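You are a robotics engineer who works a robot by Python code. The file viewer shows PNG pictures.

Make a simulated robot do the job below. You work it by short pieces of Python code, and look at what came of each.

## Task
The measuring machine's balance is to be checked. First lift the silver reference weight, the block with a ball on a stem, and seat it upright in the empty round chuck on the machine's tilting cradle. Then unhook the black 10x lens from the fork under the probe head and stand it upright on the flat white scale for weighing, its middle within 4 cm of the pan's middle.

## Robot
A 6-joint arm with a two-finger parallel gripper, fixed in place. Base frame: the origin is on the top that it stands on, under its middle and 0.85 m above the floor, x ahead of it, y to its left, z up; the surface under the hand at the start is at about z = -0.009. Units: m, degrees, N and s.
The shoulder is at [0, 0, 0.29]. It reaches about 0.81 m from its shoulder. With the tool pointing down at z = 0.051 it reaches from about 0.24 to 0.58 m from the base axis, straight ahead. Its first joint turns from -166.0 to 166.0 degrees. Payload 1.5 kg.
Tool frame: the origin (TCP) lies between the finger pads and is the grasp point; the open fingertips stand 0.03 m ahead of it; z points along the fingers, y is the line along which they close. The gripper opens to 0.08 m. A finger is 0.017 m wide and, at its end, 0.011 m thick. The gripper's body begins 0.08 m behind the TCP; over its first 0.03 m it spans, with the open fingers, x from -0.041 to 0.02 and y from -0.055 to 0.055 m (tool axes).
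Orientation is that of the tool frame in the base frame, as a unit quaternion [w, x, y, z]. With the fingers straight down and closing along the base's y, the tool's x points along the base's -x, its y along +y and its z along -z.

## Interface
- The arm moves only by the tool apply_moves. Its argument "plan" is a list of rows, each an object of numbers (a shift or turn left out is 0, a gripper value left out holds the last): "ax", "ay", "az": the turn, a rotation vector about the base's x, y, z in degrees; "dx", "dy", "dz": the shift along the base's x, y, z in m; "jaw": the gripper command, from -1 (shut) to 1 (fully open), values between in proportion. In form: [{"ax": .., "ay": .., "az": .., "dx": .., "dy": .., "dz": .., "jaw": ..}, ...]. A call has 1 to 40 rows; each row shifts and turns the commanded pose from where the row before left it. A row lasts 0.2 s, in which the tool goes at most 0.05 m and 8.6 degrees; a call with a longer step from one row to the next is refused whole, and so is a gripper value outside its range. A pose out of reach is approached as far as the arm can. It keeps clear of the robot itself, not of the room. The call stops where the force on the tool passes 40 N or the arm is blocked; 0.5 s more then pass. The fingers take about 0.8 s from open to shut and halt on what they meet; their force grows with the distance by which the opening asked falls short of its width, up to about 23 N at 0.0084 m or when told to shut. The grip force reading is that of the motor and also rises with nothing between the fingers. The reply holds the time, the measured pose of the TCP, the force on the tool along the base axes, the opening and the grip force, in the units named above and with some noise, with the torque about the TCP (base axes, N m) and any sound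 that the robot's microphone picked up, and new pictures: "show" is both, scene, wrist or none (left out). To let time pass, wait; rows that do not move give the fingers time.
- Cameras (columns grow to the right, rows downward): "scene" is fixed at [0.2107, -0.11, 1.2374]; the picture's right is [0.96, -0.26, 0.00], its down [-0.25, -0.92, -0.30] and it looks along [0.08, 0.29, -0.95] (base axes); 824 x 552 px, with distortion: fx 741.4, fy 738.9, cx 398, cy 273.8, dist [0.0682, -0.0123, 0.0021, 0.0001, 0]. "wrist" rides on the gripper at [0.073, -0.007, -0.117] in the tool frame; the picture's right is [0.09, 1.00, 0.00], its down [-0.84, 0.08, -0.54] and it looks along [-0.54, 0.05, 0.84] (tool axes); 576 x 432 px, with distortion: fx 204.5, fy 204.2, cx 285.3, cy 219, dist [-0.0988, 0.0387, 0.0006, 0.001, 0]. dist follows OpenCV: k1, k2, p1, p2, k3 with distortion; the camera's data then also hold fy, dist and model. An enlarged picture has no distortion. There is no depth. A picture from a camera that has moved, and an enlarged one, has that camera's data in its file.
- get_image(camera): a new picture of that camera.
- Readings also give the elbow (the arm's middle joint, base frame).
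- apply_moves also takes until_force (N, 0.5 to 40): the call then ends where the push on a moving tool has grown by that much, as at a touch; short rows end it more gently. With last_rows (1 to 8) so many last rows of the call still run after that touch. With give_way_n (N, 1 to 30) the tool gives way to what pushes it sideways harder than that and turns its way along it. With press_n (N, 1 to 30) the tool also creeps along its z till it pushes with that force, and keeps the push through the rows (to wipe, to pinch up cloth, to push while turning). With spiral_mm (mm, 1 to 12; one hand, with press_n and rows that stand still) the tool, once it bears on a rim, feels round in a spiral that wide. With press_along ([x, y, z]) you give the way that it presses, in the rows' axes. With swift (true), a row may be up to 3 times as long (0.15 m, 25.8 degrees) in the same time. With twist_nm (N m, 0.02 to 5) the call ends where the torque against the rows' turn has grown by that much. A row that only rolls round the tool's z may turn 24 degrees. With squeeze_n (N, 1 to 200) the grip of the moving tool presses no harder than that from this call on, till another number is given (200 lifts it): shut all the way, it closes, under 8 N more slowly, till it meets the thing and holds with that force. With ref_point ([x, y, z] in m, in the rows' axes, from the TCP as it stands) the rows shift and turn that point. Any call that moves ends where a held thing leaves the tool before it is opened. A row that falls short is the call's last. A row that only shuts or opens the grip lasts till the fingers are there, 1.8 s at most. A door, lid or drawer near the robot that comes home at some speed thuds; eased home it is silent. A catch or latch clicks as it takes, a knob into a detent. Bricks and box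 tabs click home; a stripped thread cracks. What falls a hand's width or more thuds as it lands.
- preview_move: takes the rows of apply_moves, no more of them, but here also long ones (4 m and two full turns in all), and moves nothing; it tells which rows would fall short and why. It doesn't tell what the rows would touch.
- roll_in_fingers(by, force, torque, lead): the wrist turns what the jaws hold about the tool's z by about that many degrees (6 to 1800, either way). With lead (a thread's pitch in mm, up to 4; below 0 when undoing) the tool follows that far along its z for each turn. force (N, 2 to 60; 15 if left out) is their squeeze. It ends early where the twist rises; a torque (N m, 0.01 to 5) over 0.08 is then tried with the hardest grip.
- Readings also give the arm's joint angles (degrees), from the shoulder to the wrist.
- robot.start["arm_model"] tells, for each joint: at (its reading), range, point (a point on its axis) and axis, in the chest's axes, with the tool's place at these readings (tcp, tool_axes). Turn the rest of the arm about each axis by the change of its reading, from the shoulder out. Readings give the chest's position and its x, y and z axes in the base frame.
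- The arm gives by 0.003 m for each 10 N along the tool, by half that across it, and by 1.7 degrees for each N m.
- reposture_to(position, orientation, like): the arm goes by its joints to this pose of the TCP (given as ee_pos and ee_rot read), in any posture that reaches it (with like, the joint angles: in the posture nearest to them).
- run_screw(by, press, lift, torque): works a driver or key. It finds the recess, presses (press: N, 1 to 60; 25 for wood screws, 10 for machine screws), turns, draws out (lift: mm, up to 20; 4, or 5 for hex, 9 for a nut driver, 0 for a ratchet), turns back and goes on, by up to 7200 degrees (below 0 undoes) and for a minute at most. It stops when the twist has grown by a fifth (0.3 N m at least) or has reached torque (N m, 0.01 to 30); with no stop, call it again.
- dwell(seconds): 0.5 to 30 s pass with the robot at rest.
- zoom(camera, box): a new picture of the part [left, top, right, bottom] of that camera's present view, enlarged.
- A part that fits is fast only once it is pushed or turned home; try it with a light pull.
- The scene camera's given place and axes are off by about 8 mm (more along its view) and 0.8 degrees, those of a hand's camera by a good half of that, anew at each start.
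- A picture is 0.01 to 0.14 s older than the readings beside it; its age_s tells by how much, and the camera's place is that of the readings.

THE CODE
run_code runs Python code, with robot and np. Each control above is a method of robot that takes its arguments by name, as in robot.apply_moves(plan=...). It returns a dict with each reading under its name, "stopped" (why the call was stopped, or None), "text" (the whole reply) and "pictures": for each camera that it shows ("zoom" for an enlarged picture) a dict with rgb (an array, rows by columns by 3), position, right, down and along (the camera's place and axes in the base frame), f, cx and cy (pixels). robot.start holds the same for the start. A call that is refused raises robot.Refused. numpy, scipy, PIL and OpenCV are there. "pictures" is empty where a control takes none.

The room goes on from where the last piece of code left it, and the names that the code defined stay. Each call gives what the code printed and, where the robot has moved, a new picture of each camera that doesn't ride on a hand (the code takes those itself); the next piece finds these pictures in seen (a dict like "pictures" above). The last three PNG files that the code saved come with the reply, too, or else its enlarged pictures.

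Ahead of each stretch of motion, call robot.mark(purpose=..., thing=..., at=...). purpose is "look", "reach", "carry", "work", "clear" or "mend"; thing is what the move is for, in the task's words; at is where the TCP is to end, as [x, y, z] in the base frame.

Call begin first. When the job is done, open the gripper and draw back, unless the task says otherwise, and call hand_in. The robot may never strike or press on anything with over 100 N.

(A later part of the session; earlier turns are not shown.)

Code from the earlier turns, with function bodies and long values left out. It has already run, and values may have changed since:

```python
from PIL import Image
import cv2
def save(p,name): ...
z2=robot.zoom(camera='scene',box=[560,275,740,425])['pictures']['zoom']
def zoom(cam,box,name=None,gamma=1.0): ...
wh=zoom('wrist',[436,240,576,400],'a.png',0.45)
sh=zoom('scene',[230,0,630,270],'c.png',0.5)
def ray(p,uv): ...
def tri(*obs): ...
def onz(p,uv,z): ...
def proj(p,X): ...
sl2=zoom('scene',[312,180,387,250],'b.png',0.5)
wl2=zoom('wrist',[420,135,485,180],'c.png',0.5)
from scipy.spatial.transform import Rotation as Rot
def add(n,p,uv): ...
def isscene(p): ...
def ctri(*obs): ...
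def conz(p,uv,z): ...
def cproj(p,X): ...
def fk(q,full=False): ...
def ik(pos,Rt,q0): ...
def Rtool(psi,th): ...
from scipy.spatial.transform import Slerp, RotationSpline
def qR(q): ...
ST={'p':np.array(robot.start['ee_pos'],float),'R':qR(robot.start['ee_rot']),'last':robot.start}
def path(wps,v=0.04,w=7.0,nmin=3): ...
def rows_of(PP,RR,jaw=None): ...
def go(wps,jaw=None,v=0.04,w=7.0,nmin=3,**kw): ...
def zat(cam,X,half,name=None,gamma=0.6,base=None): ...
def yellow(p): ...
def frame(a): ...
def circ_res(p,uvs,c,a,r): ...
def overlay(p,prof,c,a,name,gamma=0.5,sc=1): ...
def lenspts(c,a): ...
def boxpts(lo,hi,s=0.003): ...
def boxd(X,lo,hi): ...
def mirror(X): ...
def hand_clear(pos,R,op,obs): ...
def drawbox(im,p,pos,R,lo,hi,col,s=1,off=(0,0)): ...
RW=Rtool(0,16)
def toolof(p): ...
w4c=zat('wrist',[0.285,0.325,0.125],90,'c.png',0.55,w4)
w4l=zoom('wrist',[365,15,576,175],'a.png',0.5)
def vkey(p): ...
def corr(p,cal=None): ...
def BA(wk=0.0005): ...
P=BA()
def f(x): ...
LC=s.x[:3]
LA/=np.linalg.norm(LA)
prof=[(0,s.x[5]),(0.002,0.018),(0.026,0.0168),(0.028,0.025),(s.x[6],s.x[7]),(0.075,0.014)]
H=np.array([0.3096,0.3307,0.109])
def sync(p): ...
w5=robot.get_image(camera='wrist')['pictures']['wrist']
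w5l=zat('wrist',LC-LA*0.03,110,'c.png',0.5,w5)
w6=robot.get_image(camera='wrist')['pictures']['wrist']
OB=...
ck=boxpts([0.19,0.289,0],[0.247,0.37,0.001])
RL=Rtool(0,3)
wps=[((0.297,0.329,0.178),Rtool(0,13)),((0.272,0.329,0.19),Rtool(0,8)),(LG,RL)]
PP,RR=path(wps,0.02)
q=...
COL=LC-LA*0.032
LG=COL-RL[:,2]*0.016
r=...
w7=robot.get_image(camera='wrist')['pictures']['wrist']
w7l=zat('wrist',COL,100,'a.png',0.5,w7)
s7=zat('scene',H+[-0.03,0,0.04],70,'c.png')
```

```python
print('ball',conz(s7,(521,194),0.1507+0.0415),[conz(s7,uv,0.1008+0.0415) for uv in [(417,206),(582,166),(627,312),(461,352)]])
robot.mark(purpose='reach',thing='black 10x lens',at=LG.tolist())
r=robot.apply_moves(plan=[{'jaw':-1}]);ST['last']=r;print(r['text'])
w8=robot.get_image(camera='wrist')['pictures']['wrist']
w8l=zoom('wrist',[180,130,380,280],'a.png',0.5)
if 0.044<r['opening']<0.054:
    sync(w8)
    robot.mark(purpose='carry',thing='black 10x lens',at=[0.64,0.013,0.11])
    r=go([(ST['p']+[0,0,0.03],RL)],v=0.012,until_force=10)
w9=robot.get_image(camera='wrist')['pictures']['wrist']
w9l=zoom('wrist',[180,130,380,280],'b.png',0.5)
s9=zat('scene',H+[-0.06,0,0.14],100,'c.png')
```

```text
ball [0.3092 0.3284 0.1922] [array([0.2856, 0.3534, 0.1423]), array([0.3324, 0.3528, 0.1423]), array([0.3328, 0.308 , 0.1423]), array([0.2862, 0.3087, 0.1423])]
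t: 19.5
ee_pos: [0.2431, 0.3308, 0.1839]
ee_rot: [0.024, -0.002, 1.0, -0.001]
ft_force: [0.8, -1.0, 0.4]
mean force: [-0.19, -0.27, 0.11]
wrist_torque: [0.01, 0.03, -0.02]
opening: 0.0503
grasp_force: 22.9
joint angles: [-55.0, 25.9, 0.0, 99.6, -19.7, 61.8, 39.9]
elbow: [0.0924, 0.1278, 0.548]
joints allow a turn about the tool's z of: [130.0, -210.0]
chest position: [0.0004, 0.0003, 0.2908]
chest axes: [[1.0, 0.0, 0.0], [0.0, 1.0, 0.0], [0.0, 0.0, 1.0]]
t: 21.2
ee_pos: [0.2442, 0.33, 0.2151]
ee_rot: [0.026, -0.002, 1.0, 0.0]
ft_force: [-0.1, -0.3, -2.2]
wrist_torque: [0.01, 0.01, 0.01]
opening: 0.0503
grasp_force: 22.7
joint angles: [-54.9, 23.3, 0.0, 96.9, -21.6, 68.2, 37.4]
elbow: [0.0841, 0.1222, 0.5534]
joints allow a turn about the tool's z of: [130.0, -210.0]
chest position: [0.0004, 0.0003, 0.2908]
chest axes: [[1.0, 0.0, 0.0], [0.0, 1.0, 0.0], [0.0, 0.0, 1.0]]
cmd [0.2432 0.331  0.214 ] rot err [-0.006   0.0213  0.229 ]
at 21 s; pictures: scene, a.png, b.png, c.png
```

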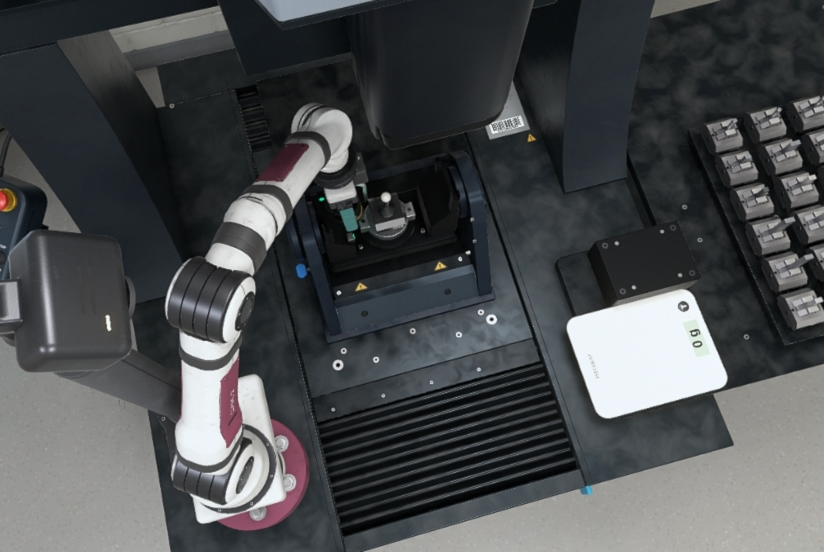

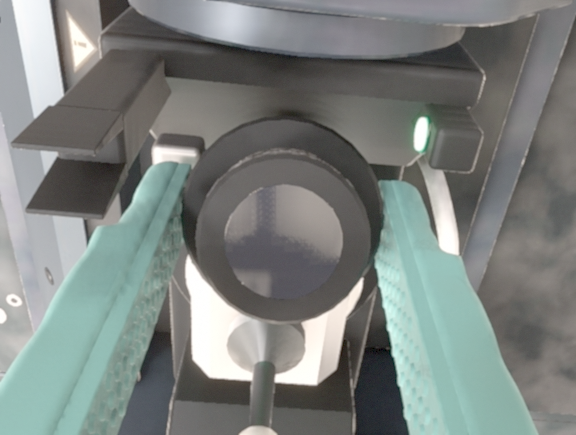

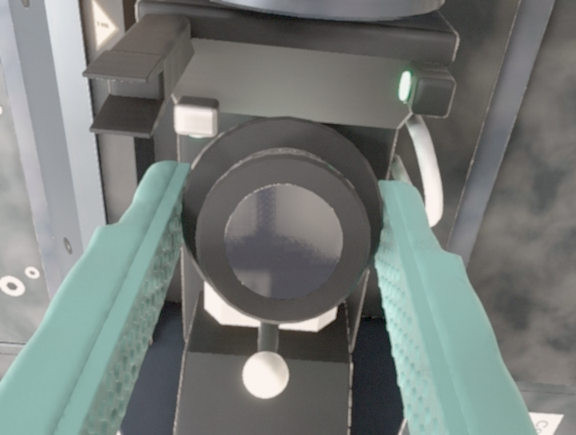

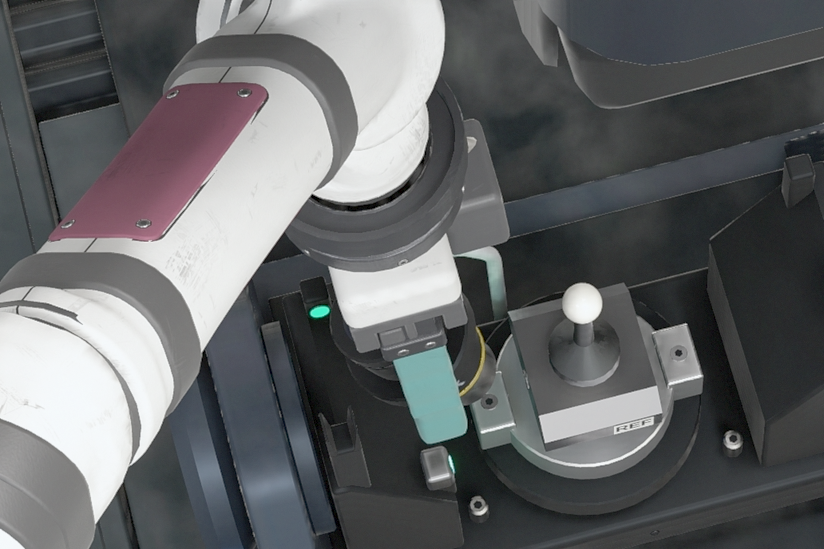

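```python
zp=P['T'][2];E=[conz(z2,uv,zp) for uv in [(165,362),(342,97),(625,215),(468,470)]];print(E)
t8,R8=toolof(w8);LCt=R8.T@(LC+[-0.0007,0.0003,0]-t8);LAt=R8.T@LA;print(LCt,LAt)
Rup=Rot.align_vectors([[0,0,1]],[LA])[0].as_matrix()@R8
def Rz(a): return Rot.from_euler('z',a,degrees=True).as_matrix()
RP=Rz(-165)@Rup
PAN=np.array([0.645,0.015,zp])
HOV=PAN+[0,0,0.097]-RP@LCt;print('hover',HOV)
sync(w9);ST['R']=toolof(w9)[1]
mid=Slerp([0,1],Rot.from_matrix([Rtool(0,5),Rup]))
wps=[((0.252,0.321,0.223),Rtool(0,5)),((0.254,0.25,0.223),Rtool(0,5)),((0.268,0.16,0.22),Rz(-25)@mid(0.15).as_matrix()),((0.42,0.06,0.2),Rz(-90)@mid(0.5).as_matrix()),((0.61,0.015,0.16),Rz(-157)@Rup),(HOV,RP)]
PP,RR=path(wps,0.024,7.8);print(len(PP))
q=ST['last']['joint angles']
from scipy.spatial import cKDTree
OB['box']=boxpts([0.63,0.1,0.088],[0.77,0.2,0.092],0.005)
T_={n:cKDTree(X) for n,X in OB.items()}
for p_,R_ in zip(PP,RR):
    o=hand_clear(p_,R_,0.05,OB);q,e=ik(p_,R_,q);Lp=lenspts(p_+R_@LCt,R_@LAt)
    for n in T_: o['lens-'+n]=T_[n].query(Lp)[0].min()
    print(p_,(p_-R_[:,2]*0.225).round(3),[(k,float(round(v*1000,1))) for k,v in sorted(o.items(),key=lambda kv:kv[1])[:2]],q.round(),round(e,3))
rows=rows_of(PP,RR);print(max(np.linalg.norm([x['ax'],x['ay'],x['az']]) for x in rows))
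print(robot.preview_move(plan=rows)['text'])
```

```text
[array([0.5451, 0.0081, 0.0472]), array([0.663 , 0.1009, 0.0472]), array([0.7657, 0.0159, 0.0472]), array([ 0.6563, -0.0715,  0.0472])]
[ 0.0117 -0.0008 -0.0137] [ 0.3298  0.0023 -0.944 ]
hover [0.6389 0.0125 0.1274]
29
[0.2436 0.3297 0.2151] [0.232 0.33  0.44 ] [('lens-postL', 11.9), ('lens-ledL', 13.0)] [-55.  23.   0.  97. -22.  69.  37.] 0.0
[0.2504 0.3242 0.2216] [0.234 0.324 0.446] [('lens-postL', 14.5), ('lens-sensor', 18.2)] [-54.  22.   0.  97. -23.  68.  37.] 0.0
[0.2527 0.3094 0.223 ] [0.233 0.309 0.447] [('lens-postL', 11.4), ('lens-sensor', 17.6)] [-53.  20.   0. 100. -23.  67.  37.] 0.0
[0.2532 0.2852 0.223 ] [0.234 0.285 0.447] [('lens-postL', 11.6), ('lens-sensor', 19.3)] [-51.  17.   0. 105. -22.  65.  36.] 0.0
[0.2537 0.2593 0.223 ] [0.234 0.259 0.447] [('lens-postL', 23.0), ('fing-postL', 26.6)] [-48.  13.   0. 110. -22.  63.  34.] 0.0
[0.255  0.2347 0.2229] [0.238 0.235 0.447] [('fing-postL', 33.0), ('lens-frameL', 40.7)] [-45.  11.   0. 113. -21.  62.  34.] 0.0
[0.2578 0.2089 0.2223] [0.244 0.211 0.447] [('fing-postL', 53.3), ('lens-frameL', 59.1)] [-41.   9.   0. 116. -20.  62.  37.] 0.0
[0.2619 0.1841 0.2213] [0.252 0.186 0.446] [('fing-postL', 77.6), ('fing-frameL', 79.4)] [-36.   7.   0. 118. -19.  62.  38.] 0.0
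[0.2669 0.1633 0.2202] [0.261 0.166 0.445] [('fing-frameL', 99.5), ('lens-frameL', 100.3)] [-32.   7.   0. 119. -18.  62.  40.] 0.0
[0.2742 0.1471 0.219 ] [0.271 0.147 0.444] [('lens-frameL', 117.5), ('fing-frameL', 120.3)] [-28.   7.   0. 119. -17.  62.  43.] 0.0
[0.2862 0.132  0.2174] [0.285 0.129 0.442] [('cam-postL', 132.8), ('lens-frameL', 136.2)] [-24.   8.   0. 119. -16.  62.  46.] 0.0
[0.3021 0.1181 0.2154] [0.303 0.111 0.44 ] [('cam-postL', 141.0), ('cam-frameL', 149.1)] [-20.   9.   0. 117. -15.  63.  49.] 0.0
[0.3208 0.1052 0.2131] [0.322 0.095 0.438] [('cam-postL', 155.7), ('cam-frameL', 163.7)] [-16.  12.   0. 114. -14.  63.  52.] 0.0
[0.3417 0.0934 0.2106] [0.344 0.079 0.435] [('cam-postL', 172.6), ('cam-frameL', 176.9)] [-13.  15.   0. 110. -13.  64.  55.] 0.0
[0.3636 0.0827 0.2079] [0.366 0.064 0.432] [('cam-postL', 187.0), ('cam-frameL', 192.9)] [-10.  18.   0. 106. -12.  65.  59.] 0.0
[0.3858 0.0732 0.205 ] [0.387 0.051 0.429] [('cam-postL', 206.0), ('cam-weight', 207.3)] [ -8.  22.   0. 101. -11.  66.  63.] 0.0
[0.4073 0.0647 0.2019] [0.408 0.039 0.425] [('fing-box', 204.6), ('cam-weight', 216.0)] [ -5.  25.   0.  96. -11.  68.  68.] 0.0
[0.4275 0.0573 0.1988] [0.425 0.028 0.422] [('fing-box', 185.3), ('lens-box', 199.9)] [ -4.  28.   0.  92. -10.  68.  73.] 0.0
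[0.4486 0.0503 0.1958] [0.438 0.017 0.418] [('fing-box', 167.1), ('lens-box', 180.7)] [-2. 31.  0. 89. -8. 68. 79.] 0.0
[0.4709 0.0437 0.1928] [0.453 0.007 0.414] [('fing-box', 150.4), ('lens-box', 160.6)] [-1. 34.  0. 85. -7. 67. 85.] 0.0
[0.4939 0.0375 0.1895] [ 0.468 -0.001  0.41 ] [('fing-box', 136.2), ('lens-box', 140.6)] [ 0. 37.  0. 80. -6. 66. 91.] 0.0
[0.5172 0.0318 0.1857] [ 0.483 -0.007  0.405] [('lens-box', 121.2), ('fing-box', 125.5)] [ 1. 40.  0. 75. -6. 66. 98.] 0.0
[0.5402 0.0266 0.1814] [ 0.498 -0.012  0.399] [('lens-box', 103.5), ('fing-box', 117.3)] [  1.  44.   0.  70.  -6.  65. 106.] 0.0
[0.5626 0.0222 0.1763] [ 0.512 -0.015  0.392] [('lens-box', 88.5), ('fing-box', 103.4)] [  2.  47.   0.  65.  -6.  65. 114.] 0.0
[0.5837 0.0186 0.1702] [ 0.525 -0.015  0.385] [('lens-box', 77.2), ('fing-box', 84.3)] [  2.  51.   0.  59.  -6.  65. 122.] 0.0
[0.6032 0.0158 0.163 ] [ 0.537 -0.015  0.376] [('fing-box', 68.1), ('lens-box', 70.4)] [  2.  55.   0.  54.  -7.  64. 130.] 0.0
[0.6206 0.0139 0.1517] [ 0.551 -0.011  0.364] [('fing-box', 56.9), ('lens-box', 67.9)] [  1.  60.   0.  47.  -9.  65. 137.] 0.0
[0.6329 0.0128 0.1357] [ 0.562 -0.008  0.348] [('fing-box', 50.0), ('lens-box', 63.1)] [  1.  64.   0.  41. -11.  66. 141.] 0.0
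[0.6389 0.0125 0.1274] [ 0.567 -0.006  0.34 ] [('fing-box', 48.2), ('lens-box', 61.2)] [  1.  67.   0.  37. -13.  67. 143.] 0.0
7.761630471247952
every row is in reach
at 21 s; pictures: scene
```

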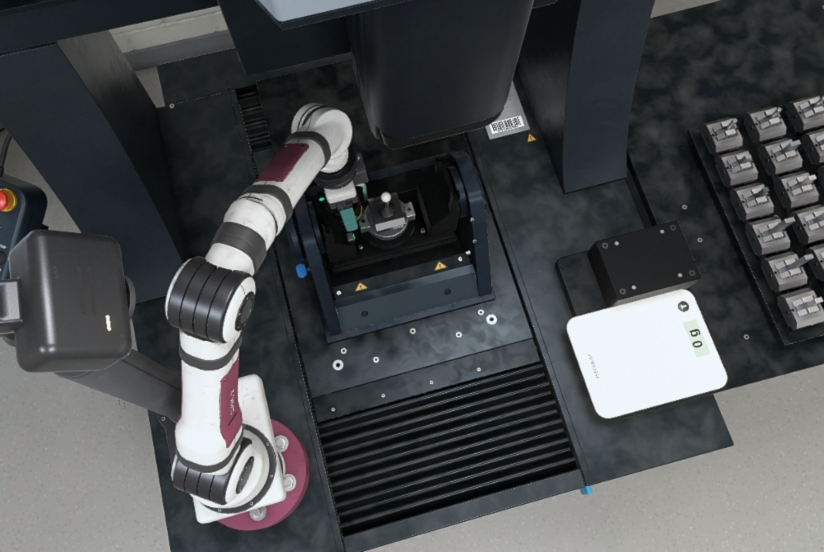

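```python
robot.mark(purpose='carry',thing='black 10x lens',at=(HOV-[0,0,0.018]).tolist())
r=go(wps,v=0.024,w=7.8)
w10=robot.get_image(camera='wrist')['pictures']['wrist'];save(w10,'a.png')
w10l=zoom('wrist',[180,130,380,280],'b.png',0.5)
t,R=toolof(w10);c=t+R@LCt;a=R@LAt;print(c,a)
s10=zat('scene',c-a*0.04,55,'c.png',0.6)
```

```text
t: 27.2
ee_pos: [0.6379, 0.0118, 0.1246]
ee_rot: [-0.019, 0.978, 0.129, 0.165]
ft_force: [-0.2, 0.4, -3.5]
wrist_torque: [-0.02, 0.01, 0.01]
opening: 0.0503
grasp_force: 23.2
joint angles: [0.5, 67.2, 0.0, 37.3, -12.8, 67.0, 143.9]
elbow: [0.2875, 0.0004, 0.3801]
joints allow a turn about the tool's z of: [20.0, -310.0]
chest position: [0.0004, 0.0003, 0.2908]
chest axes: [[1.0, 0.0, -0.0001], [0.0, 1.0, 0.0], [0.0001, 0.0, 1.0]]
cmd [0.6389 0.0125 0.1274] rot err [-0.208   0.0983 -0.1392]
[0.6439 0.0147 0.1432] [0.0018 0.0048 1.    ]
at 27 s; pictures: scene, a.png, b.png, c.png
```

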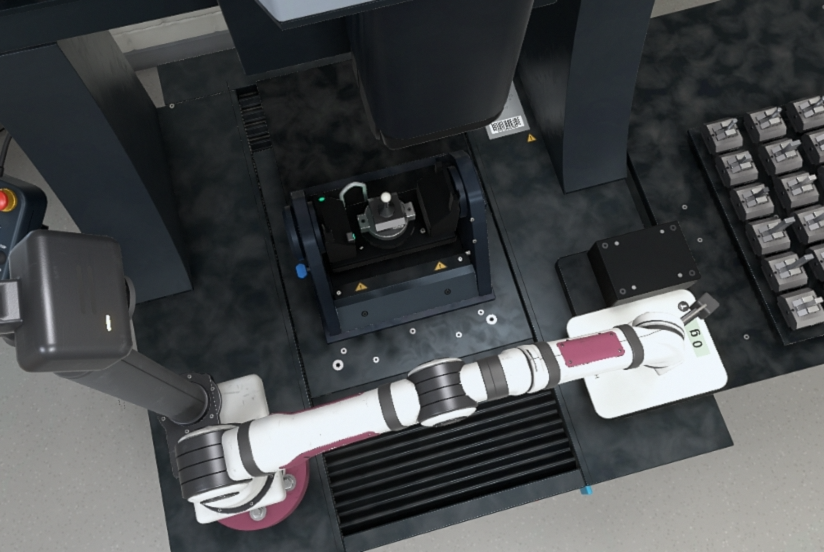

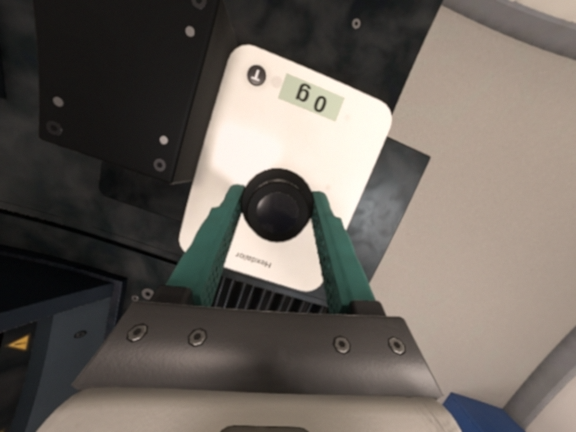

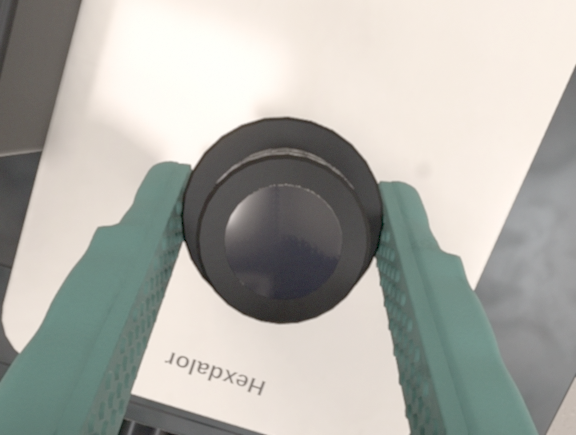

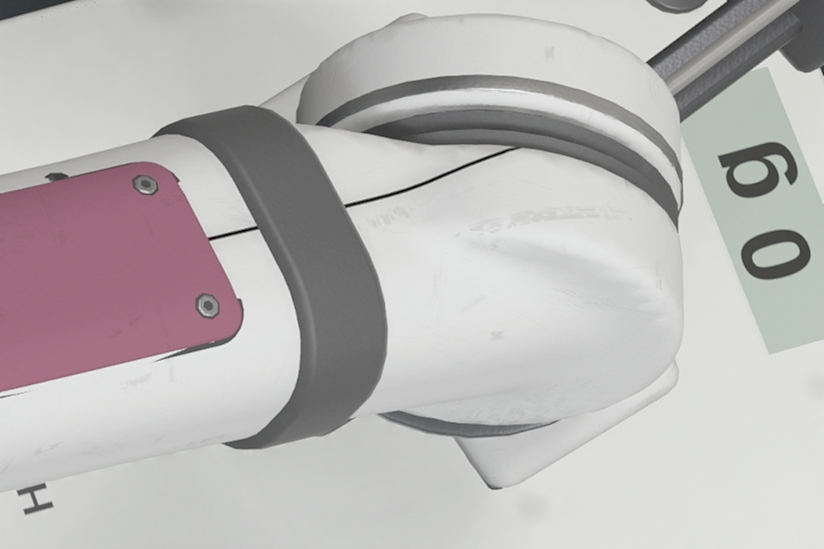

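```python
overlay(w10l,[(0,0.0118),(0.002,0.018),(0.028,0.0252)],c,a,'a.png',0.5,1.5)
robot.mark(purpose='carry',thing='black 10x lens',at=[0.638,0.012,0.108])
r=robot.apply_moves(plan=[dict(dz=-0.004)]*2+[dict(dz=-0.002)]*8,until_force=3);ST['last']=r;print(r['text'])
w11=robot.get_image(camera='wrist')['pictures']['wrist'];save(w11,'b.png')
w11l=zoom('wrist',[180,130,380,280],'c.png',0.5)
t,R=toolof(w11);c=t+R@LCt;a=R@LAt;print(c,a)
```

```text
t: 28.6
ee_pos: [0.6373, 0.0126, 0.1175]
ee_rot: [-0.019, 0.977, 0.13, 0.165]
ft_force: [-0.4, -0.2, -2.5]
wrist_torque: [0.0, 0.03, 0.0]
opening: 0.0503
grasp_force: 22.6
joint angles: [0.4, 67.6, 0.0, 38.1, -12.2, 65.5, 144.2]
elbow: [0.289, -0.0038, 0.3757]
joints allow a turn about the tool's z of: [20.0, -310.0]
chest position: [0.0004, 0.0003, 0.2908]
chest axes: [[1.0, 0.0, -0.0001], [0.0, 1.0, 0.0], [0.0001, 0.0, 1.0]]
stopped in row 4: the force on the tool changed by as much as was asked; the commanded pose now lies on the row's line, as far along as the tool got
[0.6434 0.0157 0.1334] [0.0014 0.0061 0.9999]
at 29 s; pictures: scene, a.png, b.png, c.png
```

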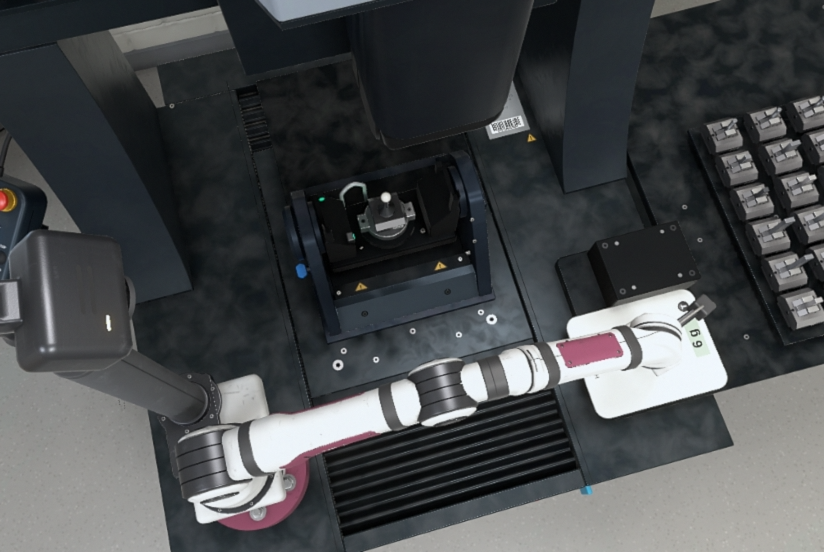

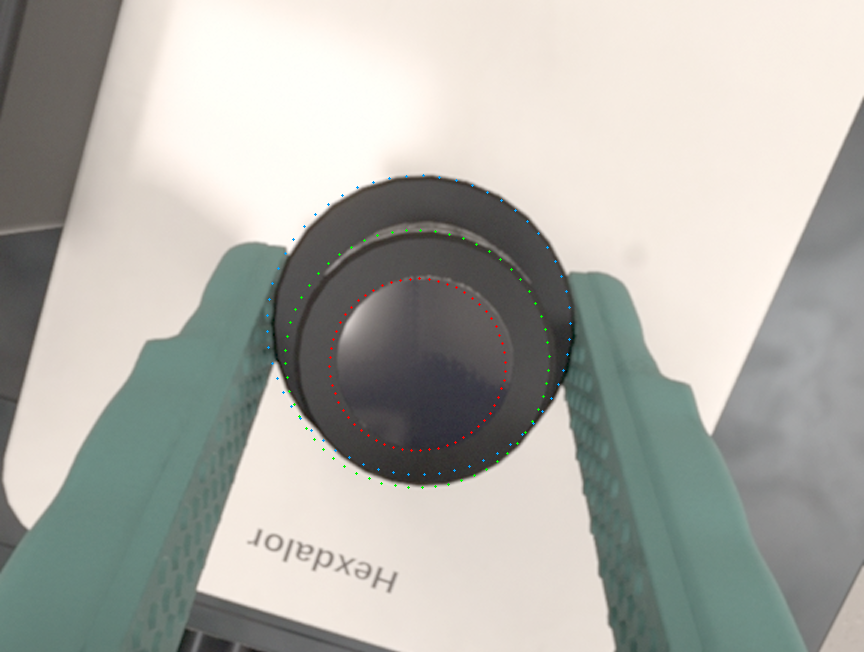

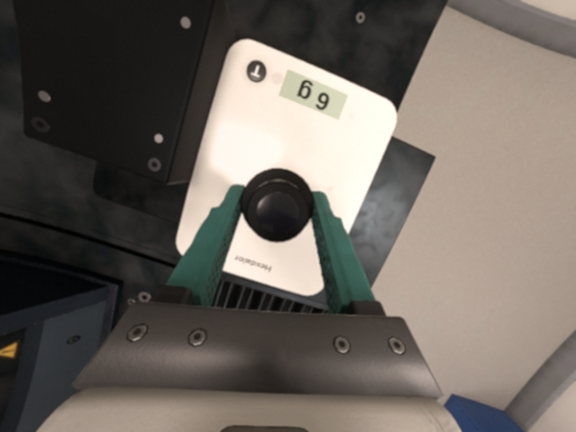

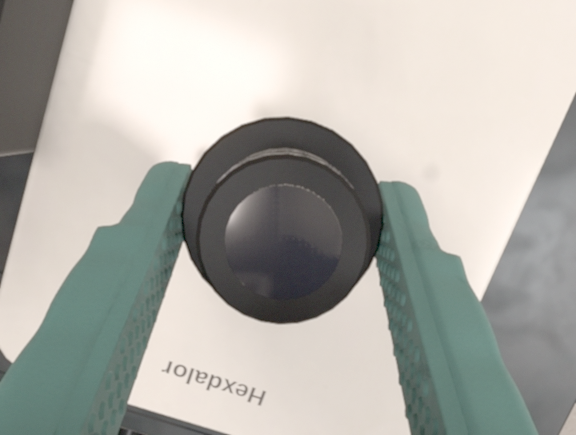

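```python
robot.mark(purpose='clear',thing='black 10x lens',at=[0.6373,0.0126,0.1165])
r=robot.apply_moves(plan=[dict(dz=-0.0008),dict(jaw=0.2),dict(jaw=0.45),dict(jaw=1.0)]);ST['last']=r;print(r['text'])
w12=robot.get_image(camera='wrist')['pictures']['wrist'];save(w12,'a.png')
w12l=zoom('wrist',[180,130,380,280],'b.png',0.5)
```

```text
t: 29.6
ee_pos: [0.6384, 0.012, 0.1149]
ee_rot: [-0.02, 0.978, 0.128, 0.167]
ft_force: [0.0, 0.2, 0.4]
mean force: [-0.22, -0.01, 0.21]
wrist_torque: [0.01, 0.02, 0.0]
opening: 0.0795
grasp_force: 0.0
joint angles: [0.6, 67.5, 0.0, 38.5, -11.5, 65.0, 144.0]
elbow: [0.2892, -0.0033, 0.3792]
joints allow a turn about the tool's z of: [20.0, -310.0]
chest position: [0.0004, 0.0003, 0.2908]
chest axes: [[1.0, 0.0, 0.0], [0.0, 1.0, 0.0], [0.0, 0.0, 1.0]]
at 30 s; pictures: scene, a.png, b.png
```

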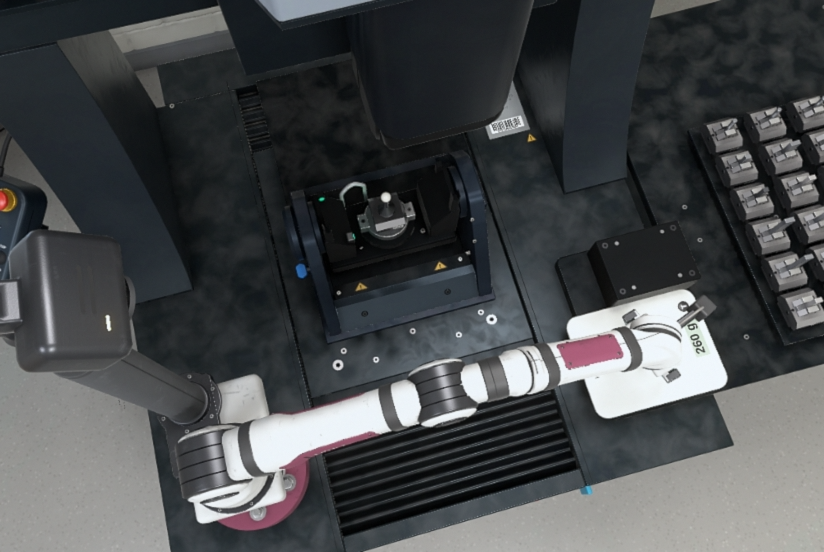

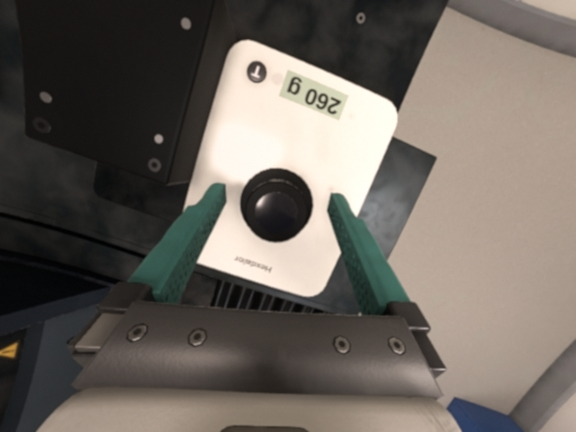

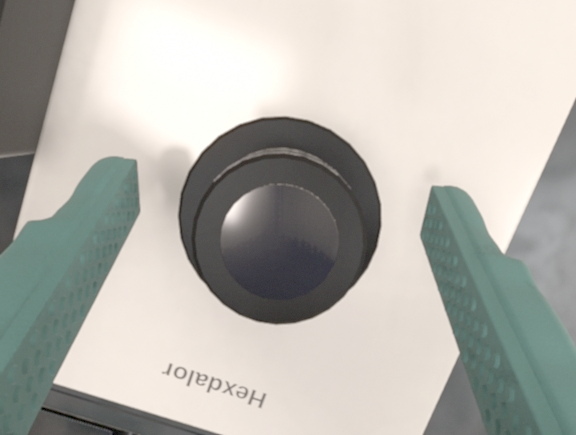

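```python
sync(w12);ST['R']=RP
e1=ST['p']-RP[:,2]*0.07;e2=ST['p']-RP[:,2]*0.16+[-0.09,-0.01,0]
robot.mark(purpose='clear',thing='black 10x lens',at=e2.tolist())
r=go([(e1,RP),(e2,RP)],v=0.035)
w13=robot.get_image(camera='wrist')['pictures']['wrist']
w13l=zat('wrist',[0.645,0.015,0.09],70,'a.png',0.7,w13)
s13=zoom('scene',[545,275,755,425],'b.png',0.8)
s14=zat('scene',H+[0,0,0.04],90,'c.png')
print(cproj(s13,[[0.644,0.015,0.1335],[0.644,0.015,0.047],[0.655,0.015,0.047]]),cproj(w13l,[[0.644,0.015,0.1335],[0.644,0.015,0.047]]))
```

```text
t: 31.7
ee_pos: [0.4975, -0.0114, 0.2693]
ee_rot: [-0.02, 0.978, 0.128, 0.165]
ft_force: [0.5, 0.1, -0.1]
wrist_torque: [-0.03, -0.03, 0.0]
opening: 0.0795
grasp_force: 0.0
joint angles: [4.0, 24.9, 0.0, 85.5, -8.7, 60.5, 141.0]
elbow: [0.1527, -0.011, 0.5517]
joints allow a turn about the tool's z of: [30.0, -310.0]
chest position: [0.0004, 0.0003, 0.2908]
chest axes: [[1.0, 0.0, 0.0], [0.0, 1.0, 0.0], [0.0, 0.0, 1.0]]
cmd [ 0.497  -0.0113  0.2669] rot err [-0.0771  0.1156 -0.2322]
[[434.7036 247.3587]
 [370.7245 288.1903]
 [393.9444 281.711 ]] [[298.438  164.7277]
 [277.9112 272.3694]]
at 32 s; pictures: scene, a.png, b.png, c.png
```

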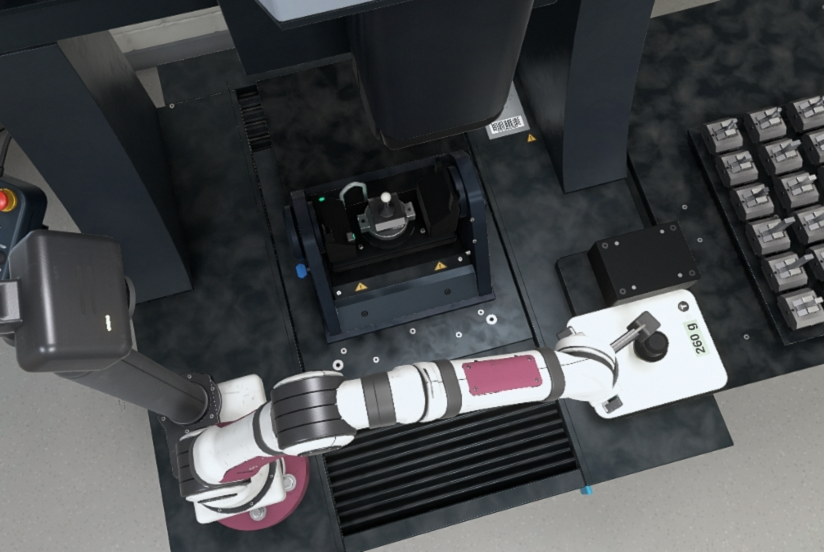

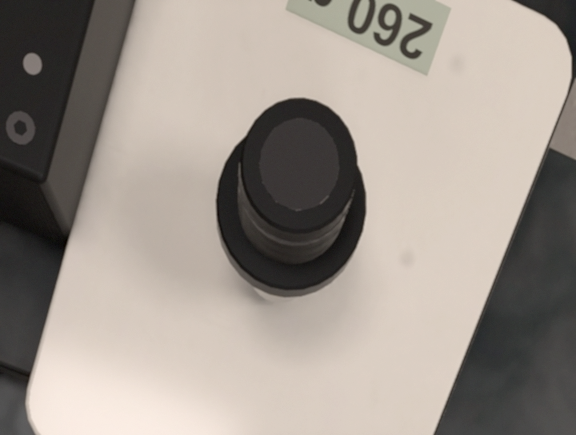

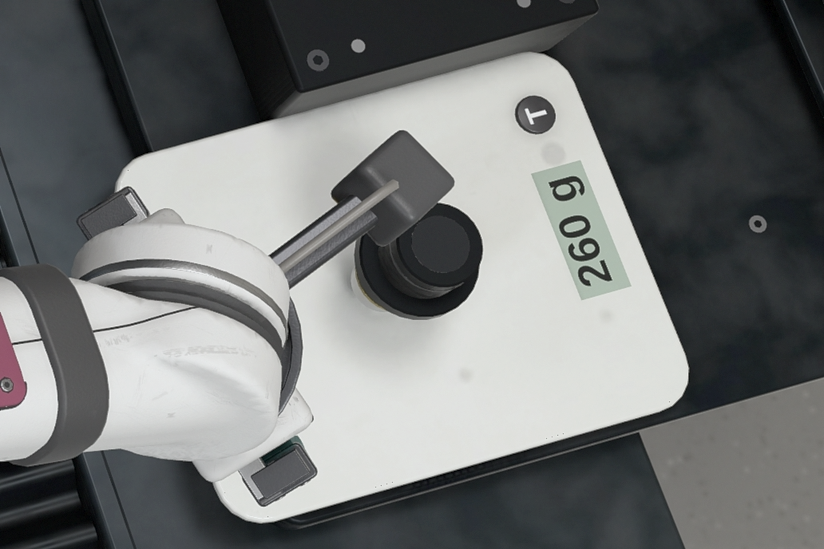

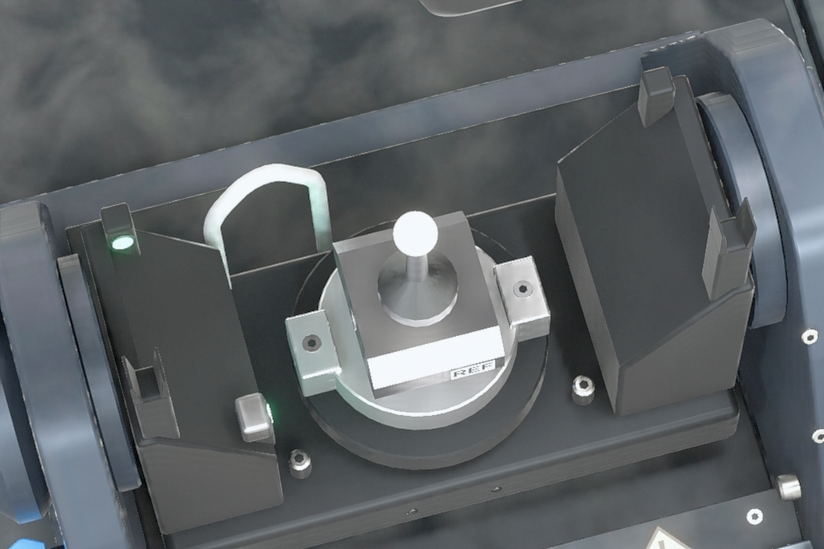

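Request:
hand_in()

```text
Handed in.
```

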